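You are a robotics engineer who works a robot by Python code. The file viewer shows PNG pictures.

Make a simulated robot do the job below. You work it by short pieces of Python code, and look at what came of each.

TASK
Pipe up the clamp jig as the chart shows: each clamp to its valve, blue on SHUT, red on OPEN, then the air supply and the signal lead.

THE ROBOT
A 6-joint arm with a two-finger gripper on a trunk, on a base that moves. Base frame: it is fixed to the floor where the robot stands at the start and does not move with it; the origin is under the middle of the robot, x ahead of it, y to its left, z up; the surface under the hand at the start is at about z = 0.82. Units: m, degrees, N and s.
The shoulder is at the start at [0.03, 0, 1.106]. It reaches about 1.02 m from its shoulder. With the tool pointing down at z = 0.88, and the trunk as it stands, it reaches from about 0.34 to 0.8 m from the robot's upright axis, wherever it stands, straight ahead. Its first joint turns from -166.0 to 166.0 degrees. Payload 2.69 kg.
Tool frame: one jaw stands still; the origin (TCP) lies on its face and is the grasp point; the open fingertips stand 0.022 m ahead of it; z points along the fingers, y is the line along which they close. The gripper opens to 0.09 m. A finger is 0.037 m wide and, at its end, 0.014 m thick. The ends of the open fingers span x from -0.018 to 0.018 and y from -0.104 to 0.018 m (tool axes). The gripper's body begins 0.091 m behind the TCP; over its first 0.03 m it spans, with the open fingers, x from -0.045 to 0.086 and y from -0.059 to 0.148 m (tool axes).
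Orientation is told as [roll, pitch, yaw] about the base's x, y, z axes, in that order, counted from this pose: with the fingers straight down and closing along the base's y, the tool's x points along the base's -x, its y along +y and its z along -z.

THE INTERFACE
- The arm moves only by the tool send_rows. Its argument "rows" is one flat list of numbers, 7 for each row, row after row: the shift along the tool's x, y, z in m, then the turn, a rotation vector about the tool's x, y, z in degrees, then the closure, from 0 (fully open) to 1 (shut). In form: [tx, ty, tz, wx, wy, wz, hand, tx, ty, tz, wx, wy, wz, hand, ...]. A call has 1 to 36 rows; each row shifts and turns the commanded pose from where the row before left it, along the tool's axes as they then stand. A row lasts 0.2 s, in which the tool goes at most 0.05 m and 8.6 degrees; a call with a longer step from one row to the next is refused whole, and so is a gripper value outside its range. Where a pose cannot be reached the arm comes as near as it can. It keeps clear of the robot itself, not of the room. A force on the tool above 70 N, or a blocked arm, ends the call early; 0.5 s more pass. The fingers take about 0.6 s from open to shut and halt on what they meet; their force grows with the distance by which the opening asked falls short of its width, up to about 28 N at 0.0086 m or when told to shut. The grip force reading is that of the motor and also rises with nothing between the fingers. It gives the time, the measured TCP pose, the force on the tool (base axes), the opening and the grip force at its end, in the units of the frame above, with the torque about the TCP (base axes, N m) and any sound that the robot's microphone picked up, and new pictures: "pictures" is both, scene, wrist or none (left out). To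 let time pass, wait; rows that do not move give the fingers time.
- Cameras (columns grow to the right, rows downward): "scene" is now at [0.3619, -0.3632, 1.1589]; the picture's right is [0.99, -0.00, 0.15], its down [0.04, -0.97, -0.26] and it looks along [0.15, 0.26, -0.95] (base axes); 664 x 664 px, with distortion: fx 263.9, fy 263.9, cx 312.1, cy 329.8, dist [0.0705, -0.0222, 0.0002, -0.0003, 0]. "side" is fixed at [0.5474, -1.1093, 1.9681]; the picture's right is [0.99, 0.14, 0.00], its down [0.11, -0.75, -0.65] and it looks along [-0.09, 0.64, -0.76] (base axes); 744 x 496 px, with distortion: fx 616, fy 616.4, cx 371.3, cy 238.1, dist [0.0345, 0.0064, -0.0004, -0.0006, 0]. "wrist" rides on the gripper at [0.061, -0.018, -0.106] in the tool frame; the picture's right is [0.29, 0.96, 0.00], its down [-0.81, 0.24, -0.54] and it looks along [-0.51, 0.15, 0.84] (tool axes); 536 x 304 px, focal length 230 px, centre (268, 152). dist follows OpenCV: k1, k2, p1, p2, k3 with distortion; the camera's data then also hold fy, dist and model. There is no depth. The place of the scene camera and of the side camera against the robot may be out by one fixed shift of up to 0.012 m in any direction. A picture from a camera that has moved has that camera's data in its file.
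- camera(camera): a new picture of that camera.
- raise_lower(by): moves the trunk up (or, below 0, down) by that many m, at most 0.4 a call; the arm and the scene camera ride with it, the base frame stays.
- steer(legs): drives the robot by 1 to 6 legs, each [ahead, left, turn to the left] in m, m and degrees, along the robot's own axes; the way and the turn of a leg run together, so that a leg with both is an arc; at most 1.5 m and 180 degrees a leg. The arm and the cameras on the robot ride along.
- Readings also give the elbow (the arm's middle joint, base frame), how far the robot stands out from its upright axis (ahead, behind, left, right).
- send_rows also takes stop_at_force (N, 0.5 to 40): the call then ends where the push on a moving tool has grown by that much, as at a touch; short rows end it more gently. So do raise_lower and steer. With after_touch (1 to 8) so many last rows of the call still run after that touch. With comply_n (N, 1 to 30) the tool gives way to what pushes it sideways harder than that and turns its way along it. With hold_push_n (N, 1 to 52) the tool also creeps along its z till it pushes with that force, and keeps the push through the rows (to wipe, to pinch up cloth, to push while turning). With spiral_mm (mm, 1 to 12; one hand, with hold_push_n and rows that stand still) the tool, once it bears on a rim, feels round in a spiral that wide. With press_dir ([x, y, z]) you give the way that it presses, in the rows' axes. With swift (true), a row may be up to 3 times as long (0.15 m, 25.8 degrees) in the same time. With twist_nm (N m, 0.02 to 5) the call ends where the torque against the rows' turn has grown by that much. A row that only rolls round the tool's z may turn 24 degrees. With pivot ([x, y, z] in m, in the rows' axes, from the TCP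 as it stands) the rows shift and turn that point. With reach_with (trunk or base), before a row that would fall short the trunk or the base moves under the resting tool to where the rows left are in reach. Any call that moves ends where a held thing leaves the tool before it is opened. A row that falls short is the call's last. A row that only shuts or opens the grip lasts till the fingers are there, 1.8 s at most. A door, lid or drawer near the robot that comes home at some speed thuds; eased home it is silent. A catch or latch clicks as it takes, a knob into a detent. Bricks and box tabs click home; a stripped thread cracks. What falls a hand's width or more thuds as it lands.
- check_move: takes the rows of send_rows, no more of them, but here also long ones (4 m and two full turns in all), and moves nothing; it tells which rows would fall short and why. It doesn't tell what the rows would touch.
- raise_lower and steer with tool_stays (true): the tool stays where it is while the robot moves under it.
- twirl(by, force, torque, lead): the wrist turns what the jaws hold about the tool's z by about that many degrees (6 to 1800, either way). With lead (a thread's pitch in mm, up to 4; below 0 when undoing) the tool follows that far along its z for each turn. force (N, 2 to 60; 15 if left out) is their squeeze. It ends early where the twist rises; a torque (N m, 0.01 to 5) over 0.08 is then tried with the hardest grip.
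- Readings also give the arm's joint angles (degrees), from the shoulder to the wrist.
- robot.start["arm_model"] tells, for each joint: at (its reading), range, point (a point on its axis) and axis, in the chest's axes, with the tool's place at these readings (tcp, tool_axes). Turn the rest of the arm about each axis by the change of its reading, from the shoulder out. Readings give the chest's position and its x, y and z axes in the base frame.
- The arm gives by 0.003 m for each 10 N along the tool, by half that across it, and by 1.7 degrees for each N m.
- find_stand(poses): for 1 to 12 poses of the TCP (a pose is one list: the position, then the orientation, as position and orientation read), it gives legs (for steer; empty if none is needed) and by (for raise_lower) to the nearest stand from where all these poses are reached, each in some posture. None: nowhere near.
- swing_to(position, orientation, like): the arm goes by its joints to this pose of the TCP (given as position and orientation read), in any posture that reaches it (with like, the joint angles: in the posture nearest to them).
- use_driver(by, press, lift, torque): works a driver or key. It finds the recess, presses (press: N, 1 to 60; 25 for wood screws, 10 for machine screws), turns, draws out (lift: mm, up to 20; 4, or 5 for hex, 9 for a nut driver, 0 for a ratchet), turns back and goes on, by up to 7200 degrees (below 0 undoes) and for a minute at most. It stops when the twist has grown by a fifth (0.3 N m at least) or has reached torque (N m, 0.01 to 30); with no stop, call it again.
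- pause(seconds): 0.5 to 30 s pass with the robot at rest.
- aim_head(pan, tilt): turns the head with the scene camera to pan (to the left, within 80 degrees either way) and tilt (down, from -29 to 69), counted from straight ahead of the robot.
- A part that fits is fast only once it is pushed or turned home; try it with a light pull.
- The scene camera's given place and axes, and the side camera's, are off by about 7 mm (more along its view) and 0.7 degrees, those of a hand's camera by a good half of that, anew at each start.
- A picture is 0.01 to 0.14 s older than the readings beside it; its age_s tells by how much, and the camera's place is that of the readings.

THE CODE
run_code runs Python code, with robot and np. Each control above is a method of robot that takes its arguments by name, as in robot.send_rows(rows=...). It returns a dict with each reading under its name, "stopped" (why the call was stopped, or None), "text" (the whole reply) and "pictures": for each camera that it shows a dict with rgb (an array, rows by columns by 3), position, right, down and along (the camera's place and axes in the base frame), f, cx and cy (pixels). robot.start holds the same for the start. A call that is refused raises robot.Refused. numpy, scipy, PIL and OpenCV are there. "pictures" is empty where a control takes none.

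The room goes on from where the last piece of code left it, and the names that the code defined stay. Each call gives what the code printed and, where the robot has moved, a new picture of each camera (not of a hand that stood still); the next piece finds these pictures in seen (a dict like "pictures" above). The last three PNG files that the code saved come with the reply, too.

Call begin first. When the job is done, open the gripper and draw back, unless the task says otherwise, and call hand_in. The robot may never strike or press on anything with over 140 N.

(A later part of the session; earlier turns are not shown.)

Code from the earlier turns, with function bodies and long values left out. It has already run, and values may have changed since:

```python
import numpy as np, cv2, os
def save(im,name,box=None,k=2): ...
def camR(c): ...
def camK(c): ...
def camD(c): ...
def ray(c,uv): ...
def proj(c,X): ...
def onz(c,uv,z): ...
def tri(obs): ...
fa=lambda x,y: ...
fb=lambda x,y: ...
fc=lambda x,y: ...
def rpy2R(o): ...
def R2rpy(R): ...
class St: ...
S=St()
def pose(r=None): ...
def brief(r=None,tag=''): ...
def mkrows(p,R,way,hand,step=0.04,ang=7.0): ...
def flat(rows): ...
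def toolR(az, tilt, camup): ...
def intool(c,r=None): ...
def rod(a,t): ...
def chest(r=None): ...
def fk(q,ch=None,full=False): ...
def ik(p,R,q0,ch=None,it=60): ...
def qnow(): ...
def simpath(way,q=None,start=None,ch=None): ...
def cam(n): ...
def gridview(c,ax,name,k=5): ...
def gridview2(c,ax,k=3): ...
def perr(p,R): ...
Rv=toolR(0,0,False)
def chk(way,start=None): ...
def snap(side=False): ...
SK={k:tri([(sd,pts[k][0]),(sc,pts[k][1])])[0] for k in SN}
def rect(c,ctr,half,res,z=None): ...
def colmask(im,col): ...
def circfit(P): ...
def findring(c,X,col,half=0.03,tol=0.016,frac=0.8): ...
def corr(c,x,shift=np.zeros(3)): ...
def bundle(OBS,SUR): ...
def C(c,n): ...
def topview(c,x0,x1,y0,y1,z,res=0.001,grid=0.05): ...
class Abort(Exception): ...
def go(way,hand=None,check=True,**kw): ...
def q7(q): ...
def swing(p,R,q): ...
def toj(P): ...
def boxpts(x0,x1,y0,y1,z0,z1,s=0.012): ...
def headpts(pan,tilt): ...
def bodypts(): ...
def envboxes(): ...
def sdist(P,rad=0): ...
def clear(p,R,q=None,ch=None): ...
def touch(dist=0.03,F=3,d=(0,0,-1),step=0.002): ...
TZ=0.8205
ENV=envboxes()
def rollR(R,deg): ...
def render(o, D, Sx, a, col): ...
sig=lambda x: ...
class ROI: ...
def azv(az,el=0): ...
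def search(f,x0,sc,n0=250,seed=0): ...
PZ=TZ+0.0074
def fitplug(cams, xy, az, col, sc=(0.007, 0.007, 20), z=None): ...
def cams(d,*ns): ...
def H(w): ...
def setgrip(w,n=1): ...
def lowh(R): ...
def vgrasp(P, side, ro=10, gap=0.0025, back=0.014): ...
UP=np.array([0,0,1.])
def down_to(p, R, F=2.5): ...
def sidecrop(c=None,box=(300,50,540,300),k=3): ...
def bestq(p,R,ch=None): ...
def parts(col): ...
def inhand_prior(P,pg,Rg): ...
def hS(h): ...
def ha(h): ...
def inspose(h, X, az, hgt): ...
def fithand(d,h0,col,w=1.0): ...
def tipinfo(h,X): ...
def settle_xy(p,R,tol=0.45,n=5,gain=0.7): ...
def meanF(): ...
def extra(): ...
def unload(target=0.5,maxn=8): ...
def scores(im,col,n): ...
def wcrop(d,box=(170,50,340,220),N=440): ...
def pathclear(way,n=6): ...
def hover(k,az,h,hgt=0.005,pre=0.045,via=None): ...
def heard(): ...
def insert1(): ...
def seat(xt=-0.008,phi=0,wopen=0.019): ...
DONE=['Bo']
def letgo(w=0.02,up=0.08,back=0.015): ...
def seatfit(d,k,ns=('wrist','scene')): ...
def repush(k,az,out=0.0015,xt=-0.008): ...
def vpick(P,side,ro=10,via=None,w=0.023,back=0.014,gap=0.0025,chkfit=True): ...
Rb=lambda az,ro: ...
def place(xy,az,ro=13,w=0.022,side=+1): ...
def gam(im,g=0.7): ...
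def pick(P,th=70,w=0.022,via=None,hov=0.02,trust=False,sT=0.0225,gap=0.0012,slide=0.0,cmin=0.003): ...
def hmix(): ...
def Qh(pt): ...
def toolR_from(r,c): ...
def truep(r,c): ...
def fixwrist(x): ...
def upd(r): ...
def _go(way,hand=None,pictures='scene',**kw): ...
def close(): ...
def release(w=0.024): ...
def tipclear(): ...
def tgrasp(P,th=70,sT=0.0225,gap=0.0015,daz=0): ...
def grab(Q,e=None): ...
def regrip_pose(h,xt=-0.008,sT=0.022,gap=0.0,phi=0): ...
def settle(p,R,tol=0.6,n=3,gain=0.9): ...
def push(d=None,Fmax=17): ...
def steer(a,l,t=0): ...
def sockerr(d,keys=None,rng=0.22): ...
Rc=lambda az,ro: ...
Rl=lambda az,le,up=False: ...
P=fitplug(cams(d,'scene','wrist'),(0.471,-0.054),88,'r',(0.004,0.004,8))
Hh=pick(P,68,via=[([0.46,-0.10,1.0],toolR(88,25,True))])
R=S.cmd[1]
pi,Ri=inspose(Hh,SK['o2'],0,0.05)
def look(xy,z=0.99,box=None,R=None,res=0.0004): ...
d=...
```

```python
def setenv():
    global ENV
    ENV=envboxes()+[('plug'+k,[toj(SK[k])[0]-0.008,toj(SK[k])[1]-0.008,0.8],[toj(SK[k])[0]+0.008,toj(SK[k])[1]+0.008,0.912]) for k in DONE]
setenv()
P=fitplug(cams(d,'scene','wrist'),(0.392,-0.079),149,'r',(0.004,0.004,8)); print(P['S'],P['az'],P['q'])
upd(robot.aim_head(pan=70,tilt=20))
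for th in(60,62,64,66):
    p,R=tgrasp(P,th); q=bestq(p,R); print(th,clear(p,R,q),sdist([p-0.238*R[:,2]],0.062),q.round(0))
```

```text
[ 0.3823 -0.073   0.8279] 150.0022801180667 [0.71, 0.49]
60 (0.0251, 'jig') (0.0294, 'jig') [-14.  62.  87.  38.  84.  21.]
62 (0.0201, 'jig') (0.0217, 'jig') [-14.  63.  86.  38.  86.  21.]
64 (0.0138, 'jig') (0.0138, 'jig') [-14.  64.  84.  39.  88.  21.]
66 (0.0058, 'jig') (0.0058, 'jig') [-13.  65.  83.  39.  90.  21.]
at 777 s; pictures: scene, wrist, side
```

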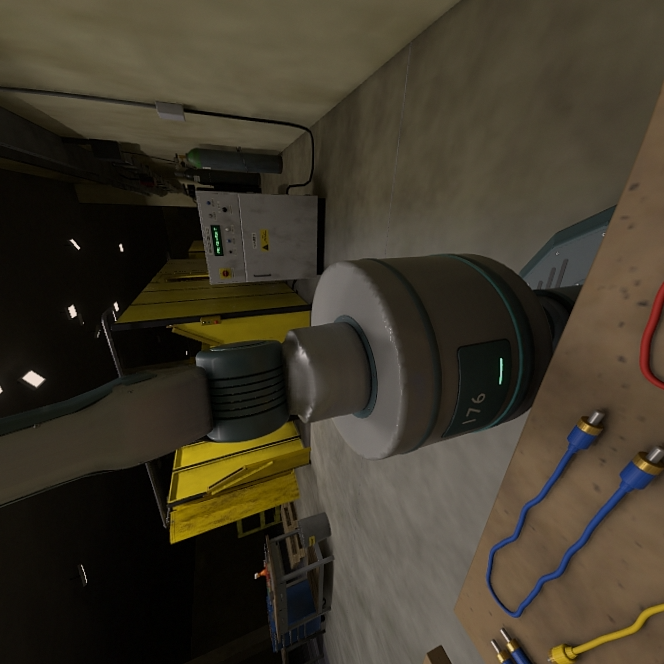

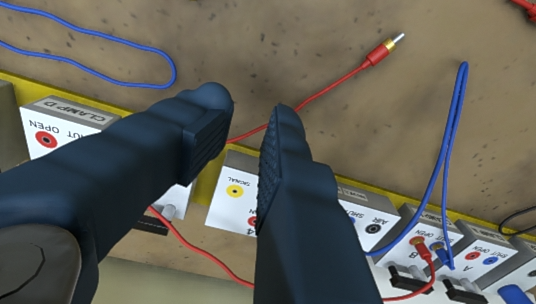

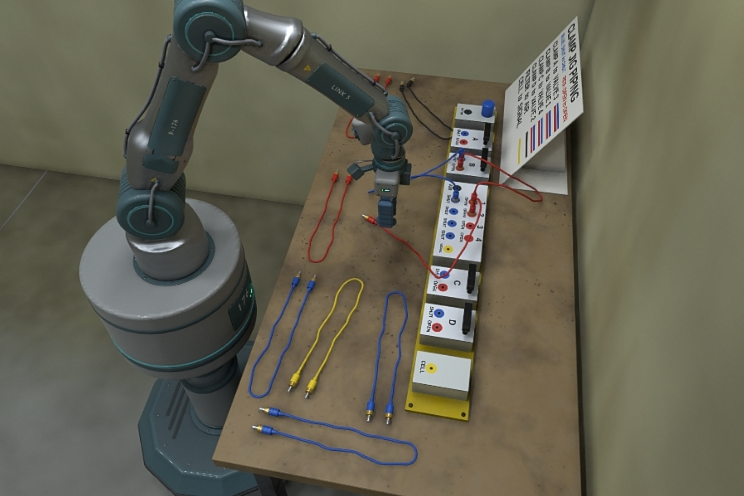

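```python
Hh=pick(P,63,via=[([0.42,-0.1,1.0],toolR(150,25,True))])
os.replace('a.png','b.png'); R=S.cmd[1]
go([(S.cmd[0]+0.1*UP,R),([0.44,-0.12,1.02],toolR(150,15,True))],step=0.015,ang=5); upd(robot.aim_head(pan=10,tilt=15))
Rq=toolR(-20,24,False)
w=[([0.55,-0.2,1.22],Rq),([0.77,-0.27,1.2],Rq),([0.79,-0.32,1.05],Rq)]
print(simpath(w),pathclear(w))
ims=[];BX=(380,60,640,360)
for x in w:
    go([x],step=0.015,ang=5,tail=3); ims.append(sidecrop(box=BX,k=2.2))
brief(); save(np.hstack(ims),'a.png',None,1)
```

```text
pick [ 0.4045 -0.0764  0.8431] clear (0.0178, 'jig')
refit [-0.   0.4  0. ] -0.0 [0.71]
down: dz 0.3 xy err [-1.  1.] F [0.7, -1.0, 0.9] True
width 0.013 28.0 prior [-0.0041 -0.0069  0.0265 63.0519  0.    ] fit [-0.0044 -0.0069  0.0267 63.6143 -1.6999] 0.62
{'margin': np.float64(40.6), 'err': np.float64(0.0), 'jump': np.float64(7.4), 'qs': [array([-19.,  11.,  94., -18.,  57.,  46.]), array([ -7.,  45.,  43., -11.,  71.,  29.]), array([ -3.,  49.,  58., -12.,  51.,  29.])]} (0.0721, 'wall')
 t 807.7 p [0.79047, -0.31936, 1.05151] o [-0.307, -24.189, -19.856] F [-0.4, -0.1, -0.4] w 0.0128 g 27.7 q [-3.7, 48.5, 0.0, 58.7, -12.5, 51.0, 29.7] 
   >> mean force: [0.21, -0.18, -0.52] | joints allow a turn about the tool's z of: [140.0, -200.0]
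at 808 s; pictures: scene, wrist, side, b.png, a.png
```

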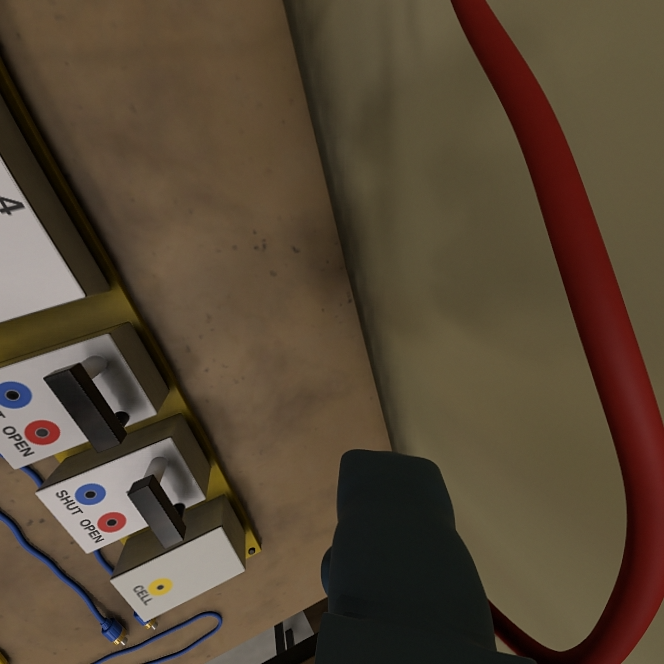

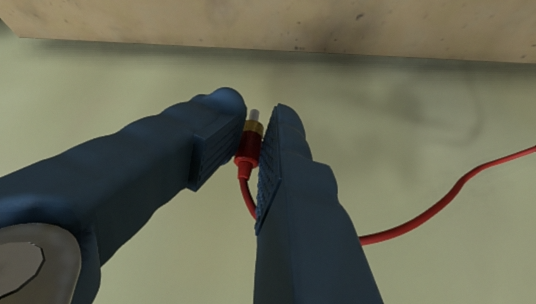

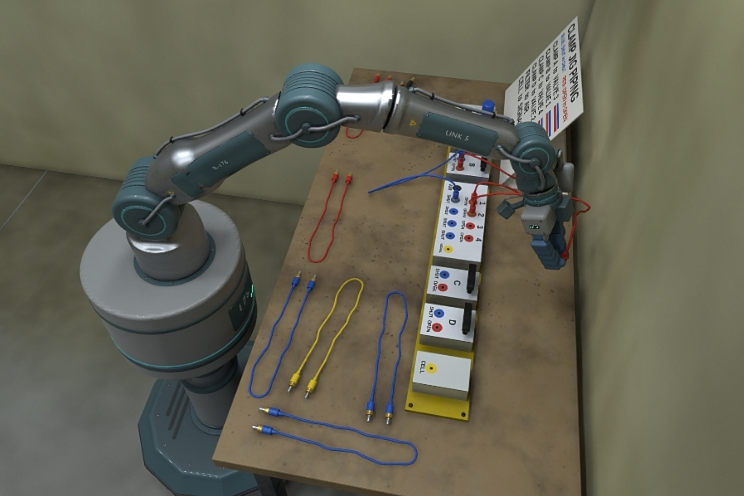

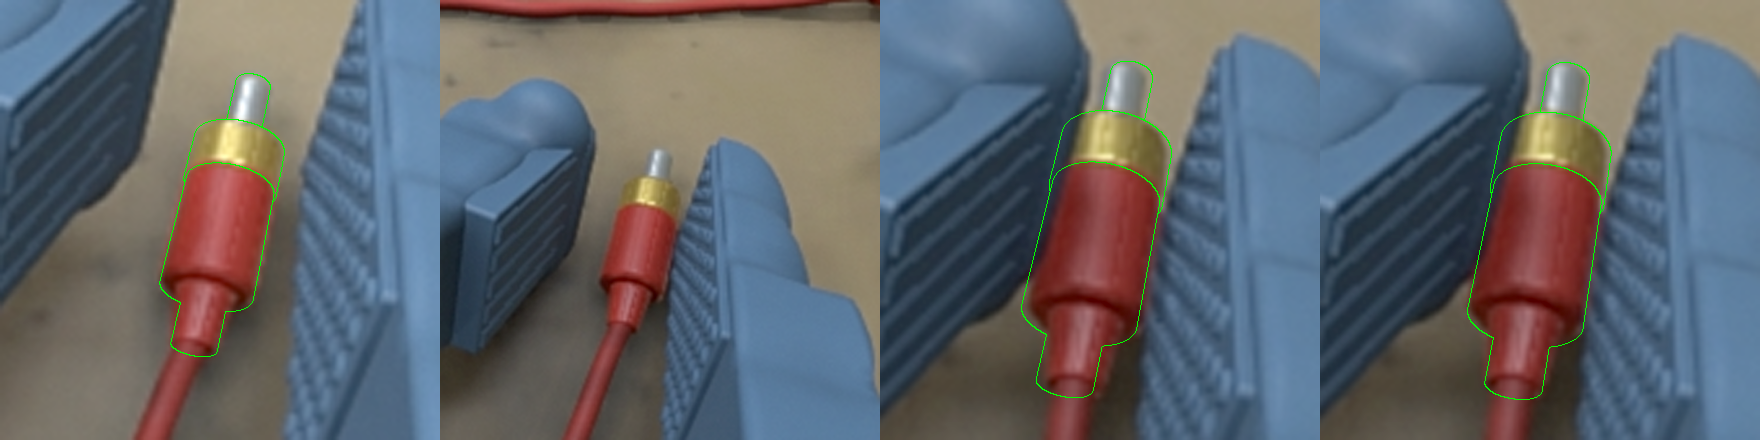

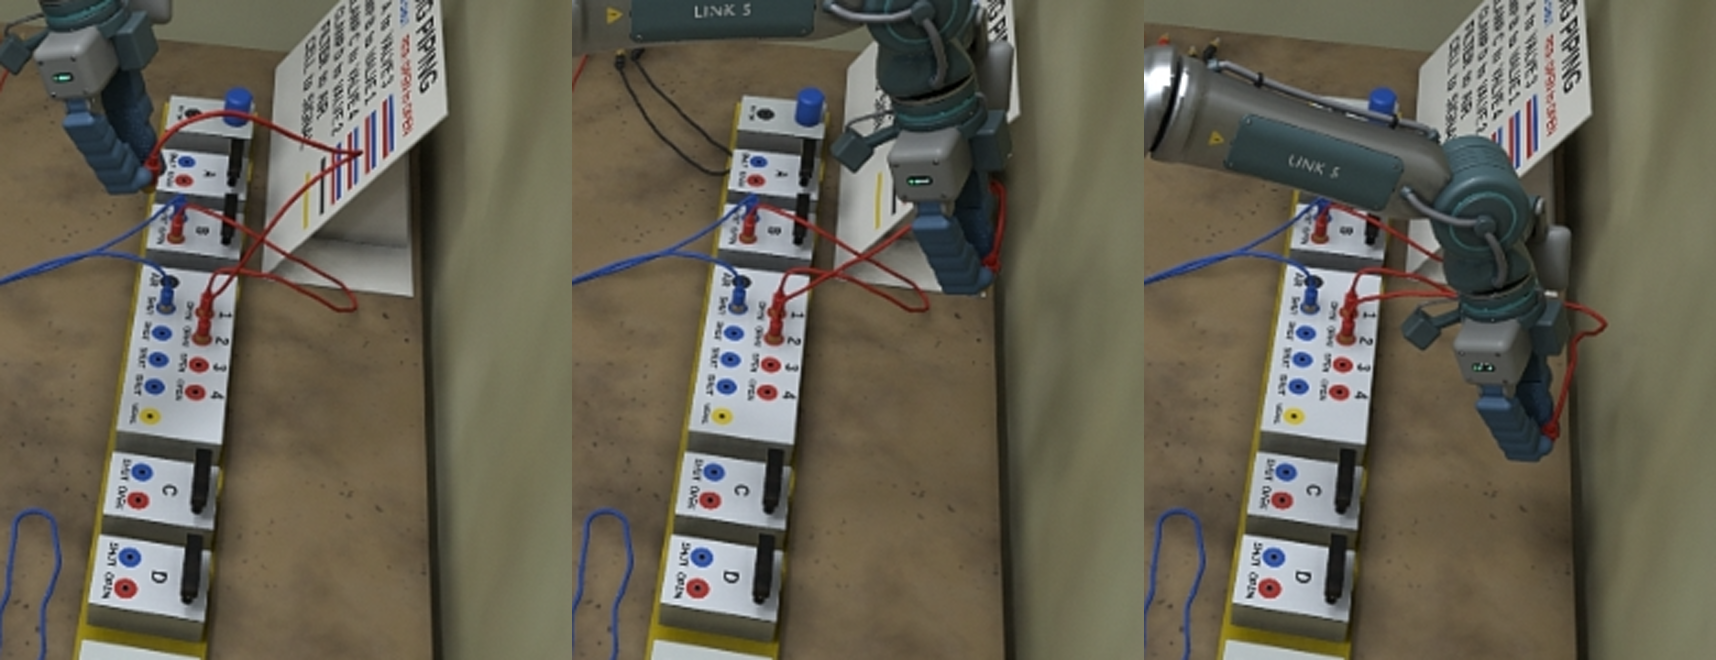

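```python
pi,Ri=inspose(Hh,SK['Do'],35,0.05); via=[([0.70,-0.38,1.01],toolR(15,25,False))]; print(simpath(via+[(pi,Ri),(pi-0.05*UP,Ri)]))
hover('Do',35,Hh,via=via)
```

```text
{'margin': np.float64(34.9), 'err': np.float64(0.0), 'jump': np.float64(8.3), 'qs': [array([  7.,  37.,  87.,  17.,  34., -35.]), array([ 17.,  30., 111.,  46.,  31., -90.]), array([  17.,   35.,  112.,   55.,   27., -100.])]}
clear (0.0196, 'barD') (0.0858, 'jig')
{'wrist': [('Ds', array([-0. ,  0.3])), ('Do', array([-0.1,  0.3]))], 'scene': [('Cs', array([0.1, 0.1])), ('Co', array([-0. ,  0.1])), ('Ds', array([ 0., -0.])), ('Do', array([ 0.1, -0.1])), ('CELL', array([ 0. , -0.1]))]}
tip [-0.3 -0.2  5.5] [-0.3  -0.05 -0.51] [16.9, 34.5, 0.0, 112.4, 54.0, 27.5, -98.9]
at 816 s; pictures: scene, wrist, side, a.png
```

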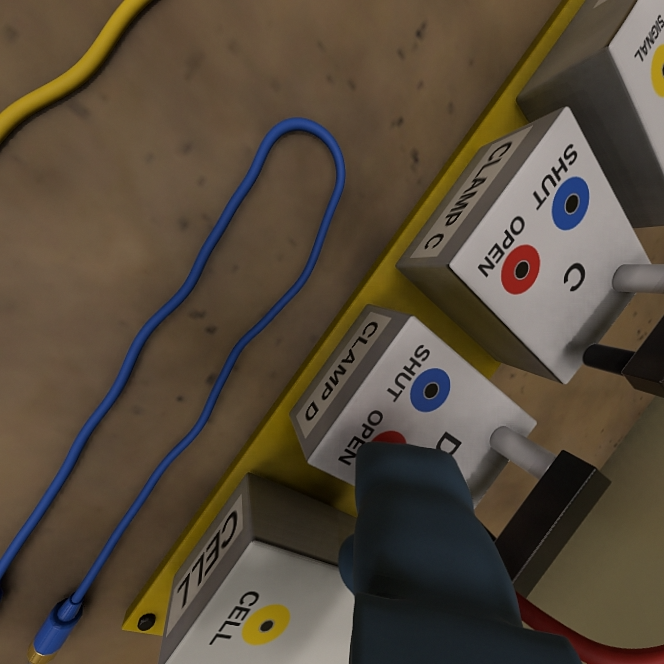

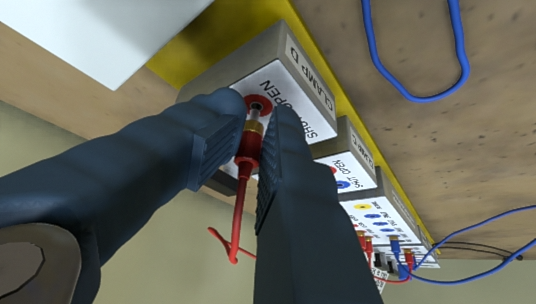

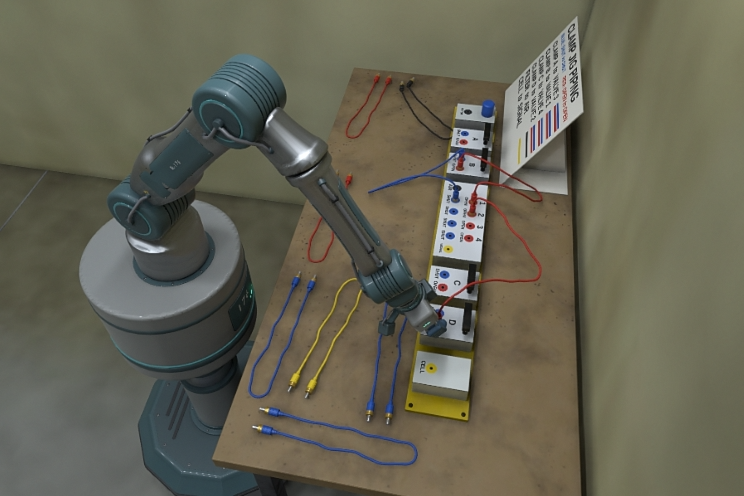

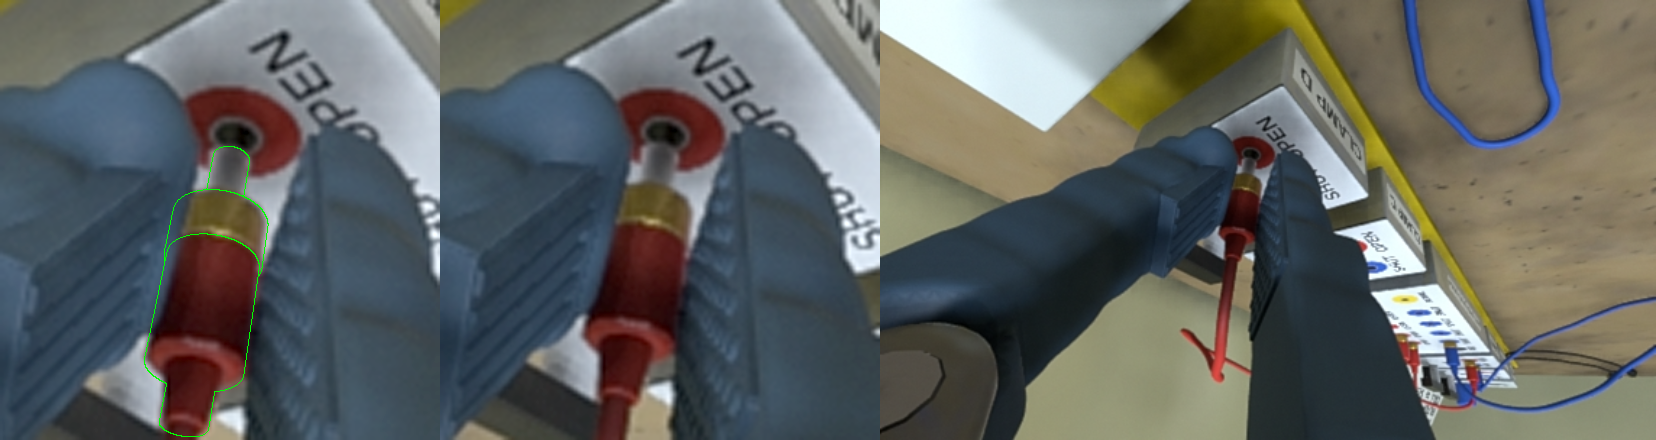

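```python
if insert1():
    if seat(xt=-0.009):
        letgo(); setenv()
```

```text
in [-0.3  0.2 -6.8] [-0.37  1.73  7.71] tipclear 1.7 3.6/-0.2 2.1/-0.0 0.8/-0.4 -1.4/0.7 -2.1/1.9 -3.1/3.8 -4.6/3.0 -5.7/3.8 -6.3/5.4 -6.8/7.7
regrip [-0.2  0.9 -6.6] [-0.47 -0.24  0.48] 0.0134 28.4
['heard: snap'] [  0.2   0.7 -11.8]
push [  0.3   0.6 -11.9] [-5.43 -1.65 19.06] tipclear 5.7 -6.5/5.5 -7.0/9.1 -7.8/11.4 -10.3/9.8 -11.8/11.1 -11.8/13.9 -11.9/19.1
eased [ 3.16 -0.83  3.81] [  0.3   0.6 -11.9] []
['Bo', 'o1', 's1', 'Bs', 'o2', 'Do'] [0.1, 0.2, -0.6] []
at 845 s; pictures: scene, wrist, side, a.png
```

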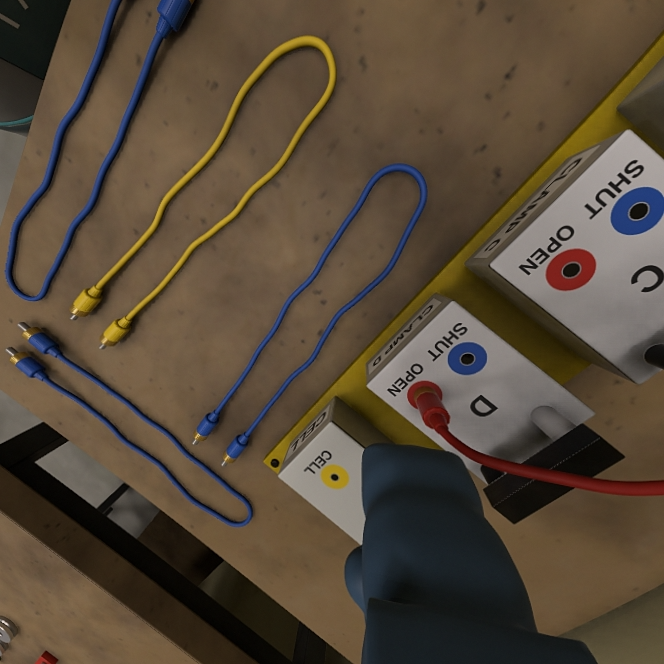

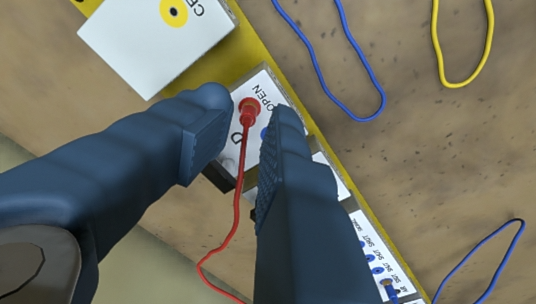

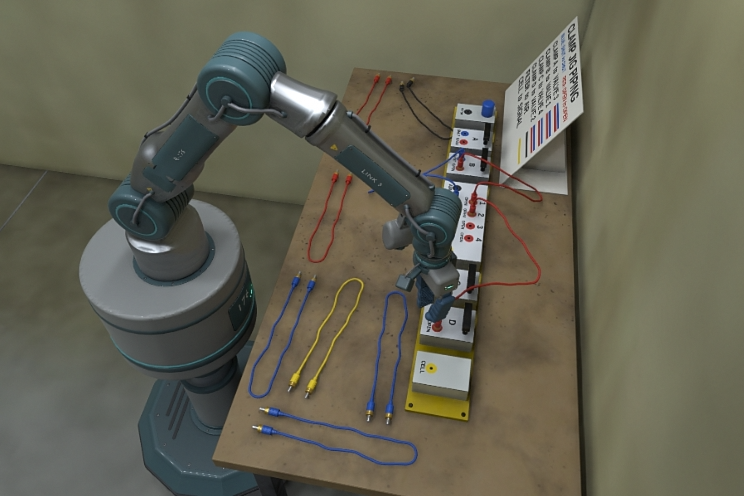

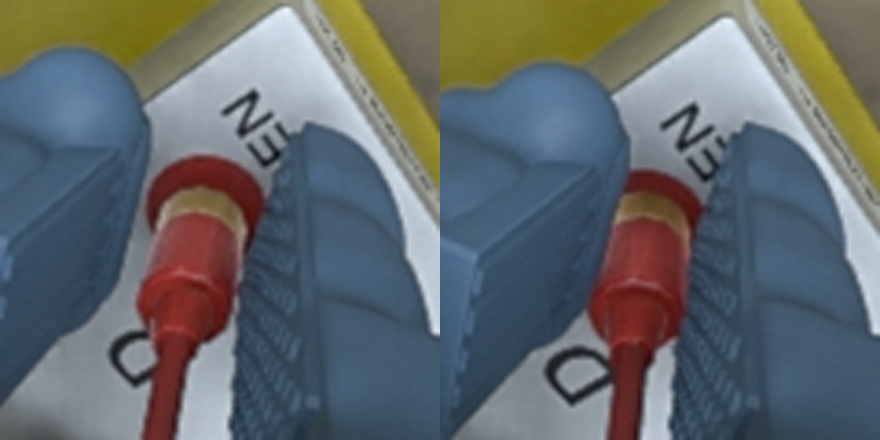

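```python
go([([0.54,-0.40,1.1],S.cmd[1]),([0.50,-0.33,1.1],Rv)],hand=H(0.03))
steer(0.015,0.50)
d=look((0.36,0.50),0.97,(0.26,0.5,0.40,0.58))
R1r=fitplug(cams(d,'scene'),(0.371,0.514),85,'r',(0.005,0.005,8)); print(R1r['S'],R1r['az'],R1r['q'])
p,R=tgrasp(R1r,68); print(bestq(p,R),clear(p,R))
```

```text
[-0.0226, 0.1634, 0.1] None 
[0.3724 0.5269 0.8279] 80.83749706334386 [0.91]
[-18.6062  54.7936 131.7542 120.139   71.398   -6.0773] (0.0117, 'table')
at 854 s; pictures: scene, wrist, side, c.png
```

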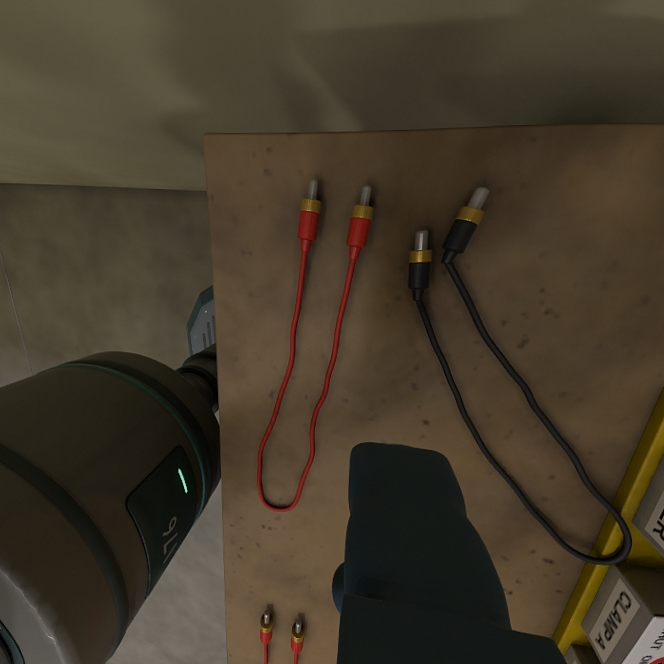

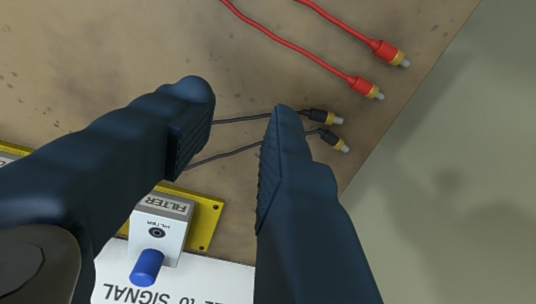

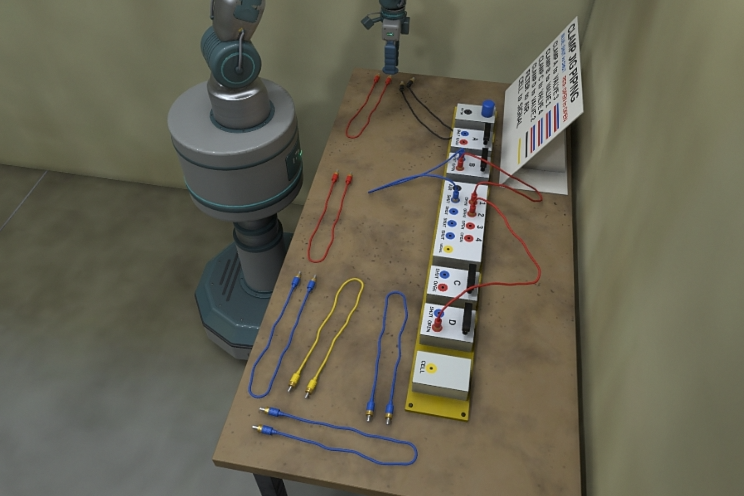

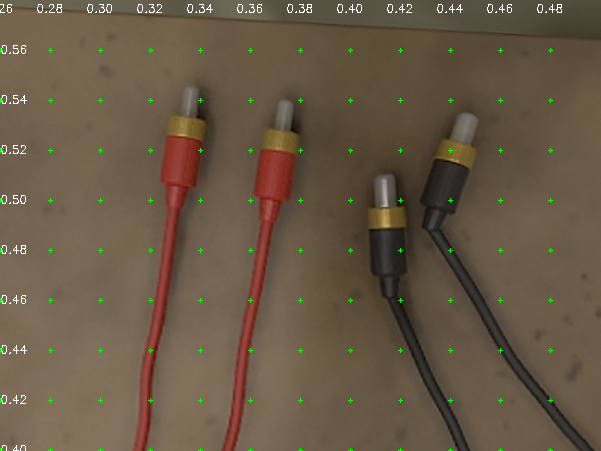

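```python
c=C(d['scene'],'scene'); print(onz(c,(20,184),0),onz(c,(190,190),0))
_envboxes=envboxes
def envboxes(): return _envboxes()+[('sidewall',[-2,0.70,0],[2,2,3])]
setenv()
via=[([0.38,0.47,0.98],toolR(81,25,True))]; print(simpath(via+[(p+0.08*UP,R),(p,R)]))
Hh=pick(R1r,68,w=0.019,via=via)
os.replace('a.png','b.png'); R=S.cmd[1]
```

```text
[-1.0443  0.7693  0.    ] [-0.2871  0.7313  0.    ]
{'margin': np.float64(9.9), 'err': np.float64(0.0), 'jump': np.float64(13.1), 'qs': [array([-29.,  17., 128.,  48.,  27.,  86.]), array([-19.,  41., 137., 117.,  67.,   2.]), array([-19.,  55., 132., 120.,  71.,  -6.])]}
pick [0.3768 0.5032 0.8419] clear (0.0117, 'table')
refit [ 0.8 -1.   0. ] -0.6 [0.81]
down: dz 0.3 xy err [-1.1  0.2] F [0.5, 0.2, 2.0] True
width 0.0131 27.8 prior [-0.0046 -0.0069  0.0266 67.8782  0.    ] fit [-0.005  -0.0067  0.0264 67.357  -1.007 ] 0.74
at 871 s; pictures: scene, wrist, side, b.png
```

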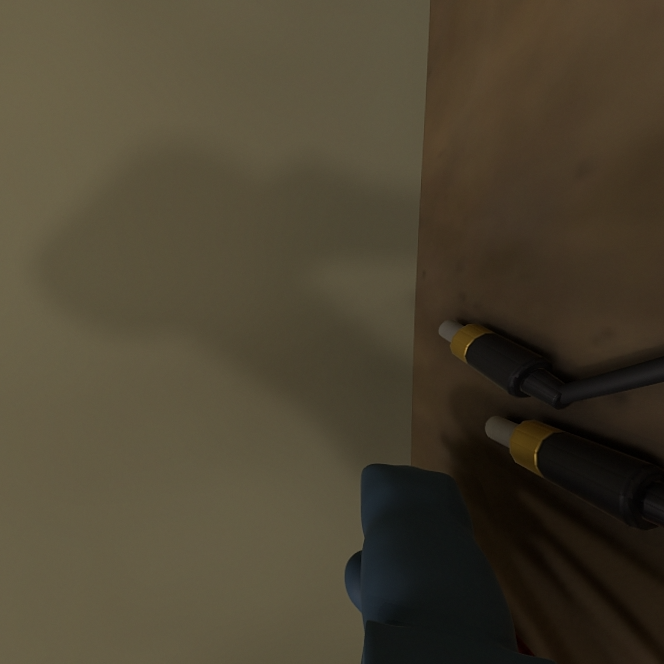

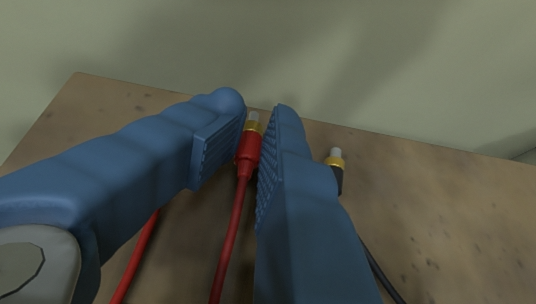

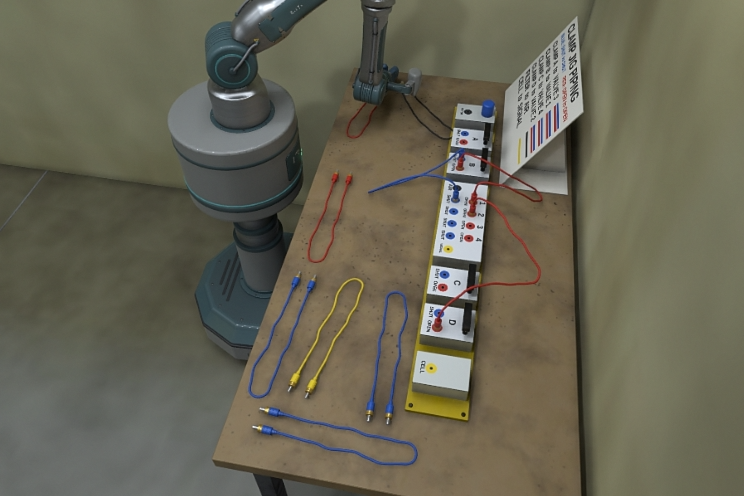

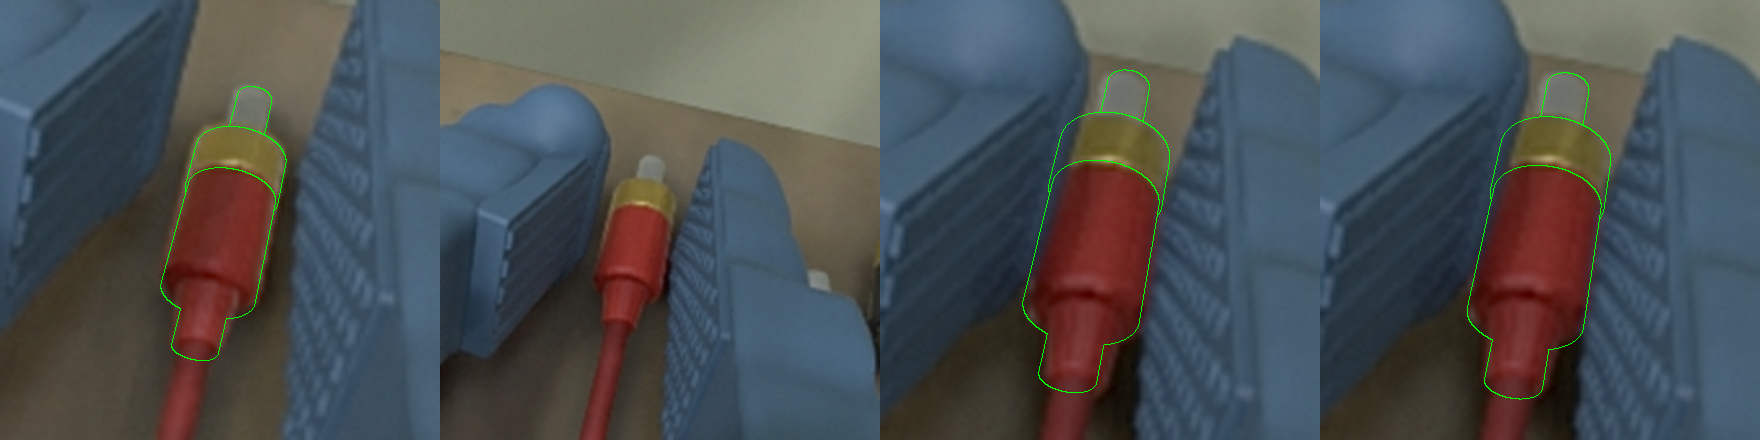

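```python
w=[([0.39,0.47,0.91],R),([0.45,0.39,0.95],toolR(81,35,True))]; print(simpath(w),pathclear(w))
go(w,step=0.012,ang=5); im=sidecrop(box=(320,20,540,220),k=3)
pi,Ri=inspose(Hh,SK['Ao'],-100,0.05); print(simpath([([0.53,0.28,0.98],toolR(81,0,True)),(pi,Ri)]))
hover('Ao',-100,Hh,via=[([0.53,0.28,0.98],toolR(81,0,True))])
save(np.hstack([im,sidecrop(box=(320,20,540,220),k=3)]),'b.png',None,1)
```

```text
{'margin': np.float64(11.1), 'err': np.float64(0.0), 'jump': np.float64(8.1), 'qs': [array([-13.,  43., 136., 113.,  68.,   1.]), array([-11.,  26., 126.,  68.,  36.,  51.])]} (0.0235, 'table')
{'margin': np.float64(23.5), 'err': np.float64(0.0), 'jump': np.float64(9.2), 'qs': [array([-12.,  28., 104.,   0.,  47., 111.]), array([-11.,  44.,  83., -24.,  63., 124.])]}
clear (0.0324, 'barA') (0.0339, 'barA')
{'wrist': [('As', array([ 0.6, -0.5])), ('Ao', array([ 0.6, -0.5]))], 'scene': [('FIL', array([0. , 0.2])), ('As', array([-0. ,  0.1])), ('Ao', array([0.1, 0.1]))]}
tip [0.3 0.  5.3] [ 0.33 -0.22 -0.09] [-11.5, 47.1, 0.0, 84.3, -24.9, 58.7, 126.9]
at 884 s; pictures: scene, wrist, side, a.png, b.png
```

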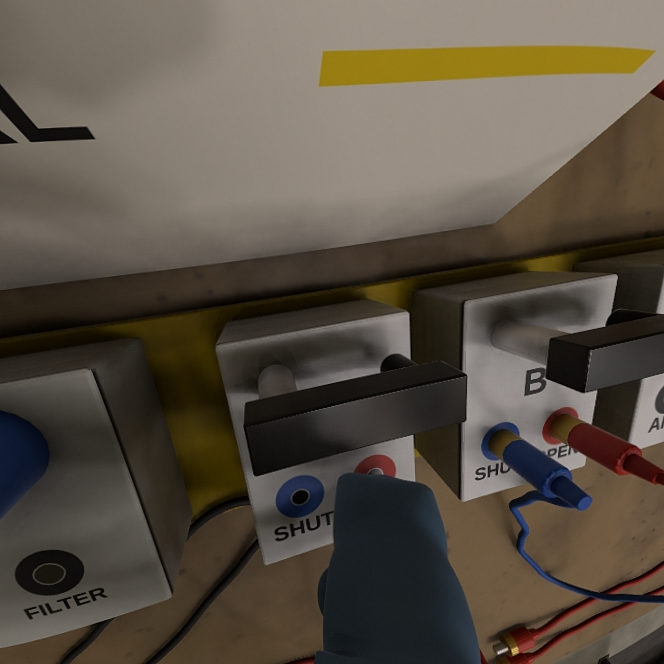

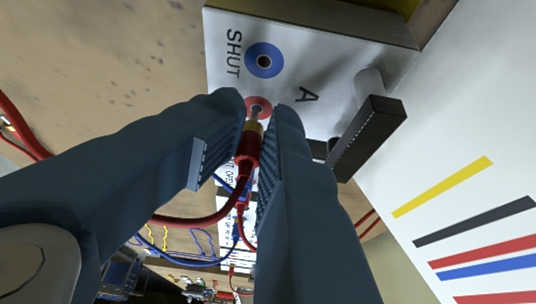

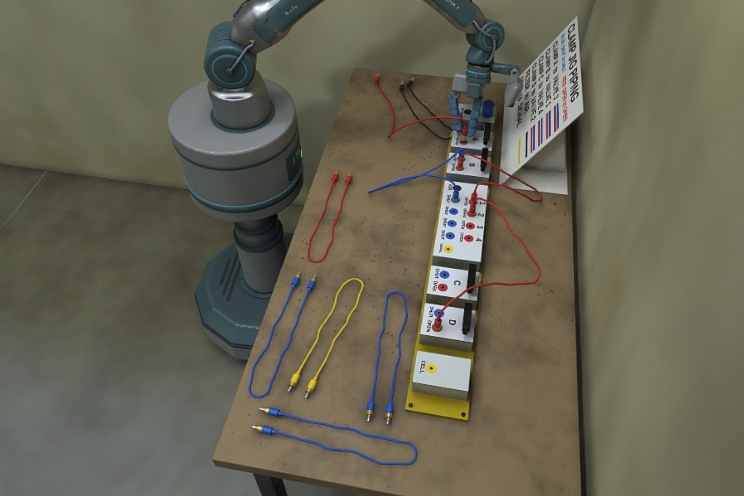

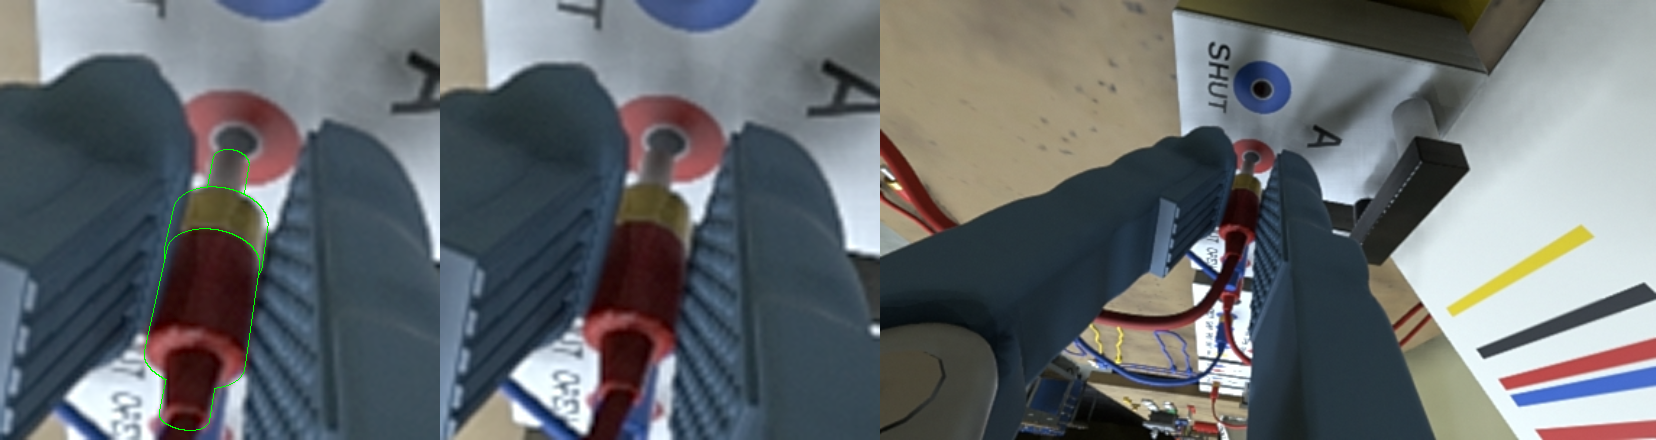

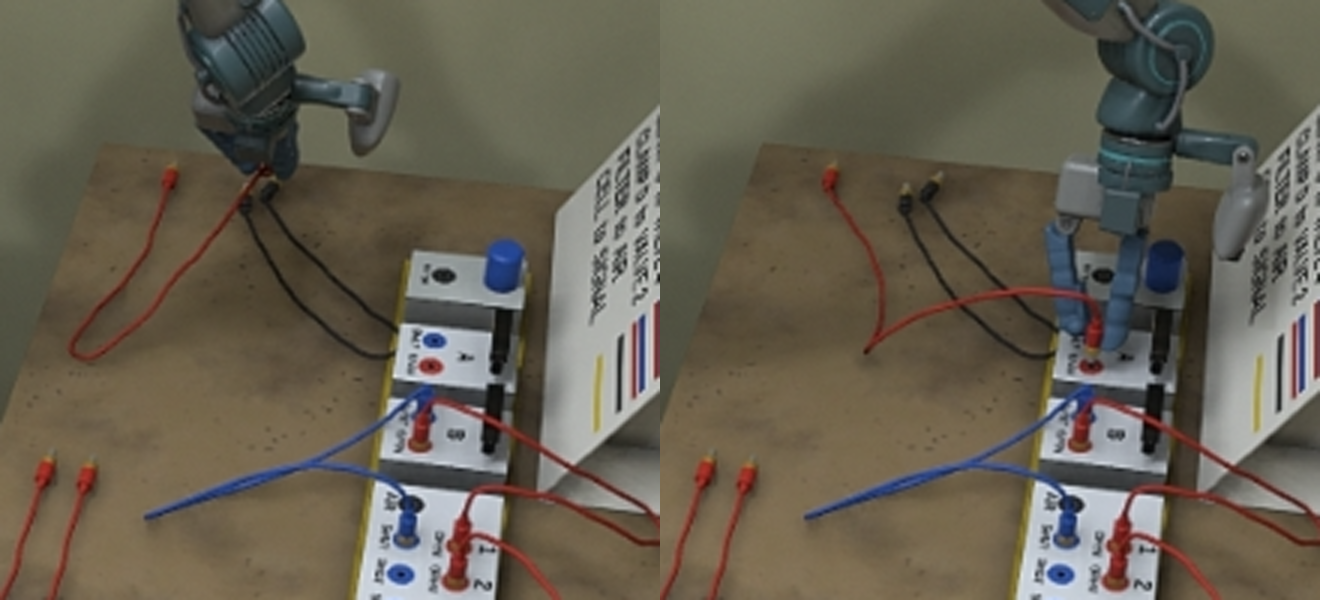

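```python
if insert1():
    if seat(xt=-0.009):
        letgo(); setenv(); d=look((0.35,0.48),0.98,(0.24,0.50,0.34,0.58))
```

```text
in [ 1.1 -0.4 -8.3] [ 0.08  0.28 11.81] tipclear 1.3 3.9/-0.4 2.1/0.1 0.6/-0.8 -0.5/0.2 -1.4/1.4 -2.3/2.2 -3.4/3.6 -5.9/3.6 -6.3/5.7 -7.1/7.2 -7.4/8.2 -8.3/11.8
regrip [ 0.8 -0.1 -8. ] [ 0.06 -0.56  0.18] 0.0131 27.9
['heard: snap'] [  0.8  -0.1 -12.1]
push [  0.8  -0.1 -12.1] [-0.69 -1.28 20.41] tipclear 5.5 -8.0/4.9 -8.0/7.6 -8.2/11.4 -12.1/9.3 -12.2/11.7 -12.1/15.8 -12.1/20.4
eased [1.69 1.02 4.55] [  0.8  -0.1 -12.2] []
['Bo', 'o1', 's1', 'Bs', 'o2', 'Do', 'Ao'] [0.7, 0.2, -0.6] []
at 917 s; pictures: scene, wrist, side, a.png, c.png
```

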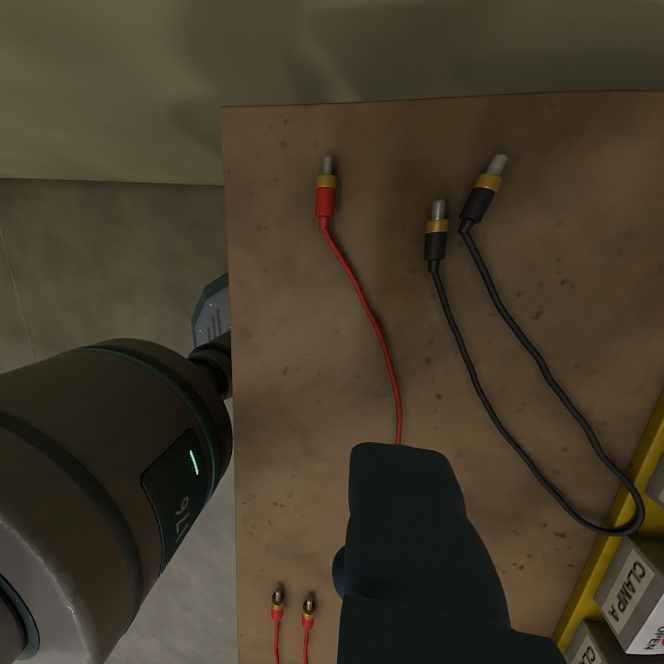

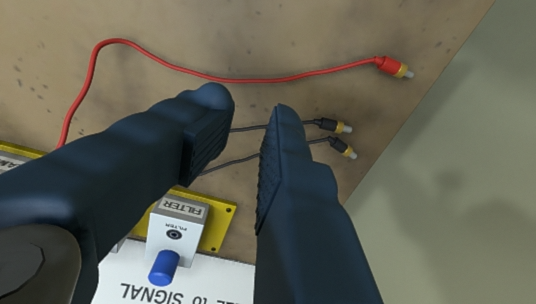

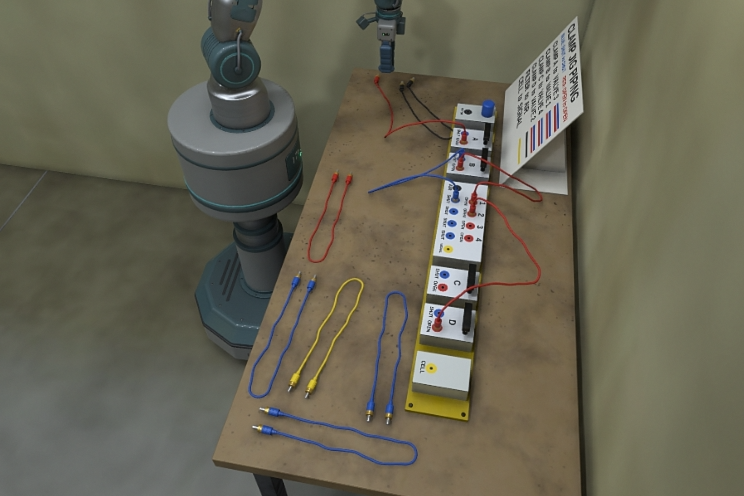

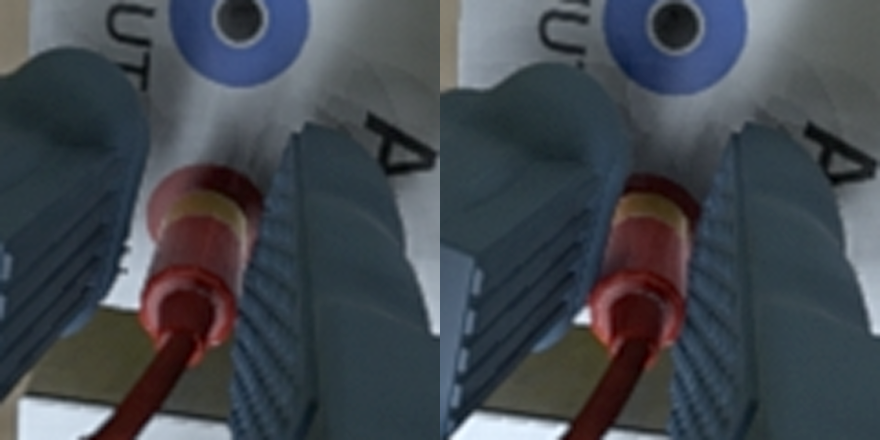

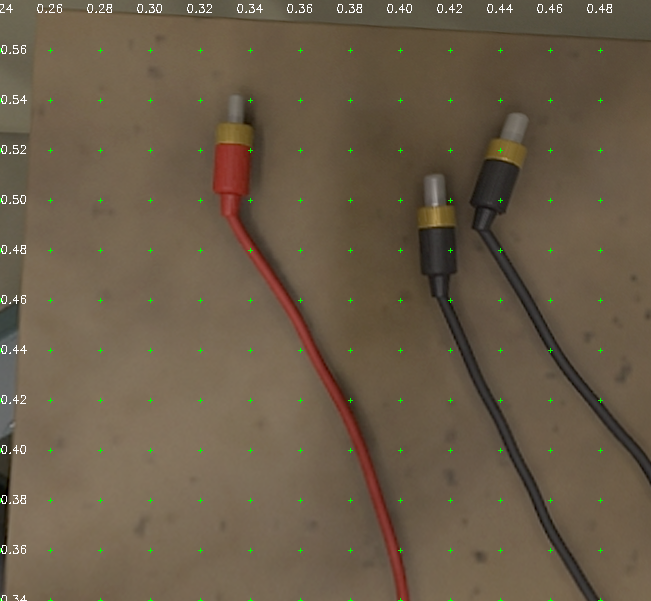

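```python
P=fitplug(cams(d,'scene','wrist'),(0.333,0.516),86,'r',(0.004,0.004,8)); print(P['S'],P['az'],P['q'])
p,R=tgrasp(P,67); via=[([0.37,0.49,0.98],toolR(86,25,True))]; print(simpath(via+[(p+0.08*UP,R),(p,R)]))
Hh=pick(P,67,via=via)
os.replace('a.png','b.png'); R=S.cmd[1]
Rq=toolR(-40,22,False)
w=[([0.37,0.49,0.92],R),([0.44,0.40,1.02],toolR(86,30,True)),([0.52,0.22,1.18],toolR(110,0,True)),([0.62,0.04,1.22],Rq),([0.76,-0.04,1.18],Rq)]
print(simpath(w),pathclear(w)); print(chk(w))
```

```text
[0.3339 0.5292 0.8279] 87.03838360742236 [0.91, 0.76]
{'margin': np.float64(8.5), 'err': np.float64(0.0), 'jump': np.float64(12.4), 'qs': [array([-32.,  18., 126.,  47.,  28.,  85.]), array([-20.,  41., 138., 113.,  67.,   1.]), array([-20.,  54., 134., 116.,  70.,  -8.])]}
pick [0.3408 0.5064 0.8422] clear (0.0137, 'table')
refit [ 0.9 -0.8  0. ] -0.9 [0.81]
down: dz 0.3 xy err [-0.3 -0. ] F [0.5, 0.3, 1.6] True
width 0.0132 27.3 prior [-0.0046 -0.0069  0.0263 67.0619  0.    ] fit [-0.0053 -0.0069  0.0261 66.1957 -1.7016] 0.73
{'margin': np.float64(11.5), 'err': np.float64(0.0), 'jump': np.float64(8.4), 'qs': [array([-16.,  41., 135., 108.,  66.,   3.]), array([-14.,  17., 122.,  47.,  41.,  72.]), array([-5., 15., 92.,  0., 73., 75.]), array([  8.,  19.,  82., -13.,  60.,  37.]), array([ 13.,  47.,  42., -10.,  72.,  29.])]} (0.0248, 'table')
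every row is in reach
at 933 s; pictures: scene, wrist, side, b.png
```

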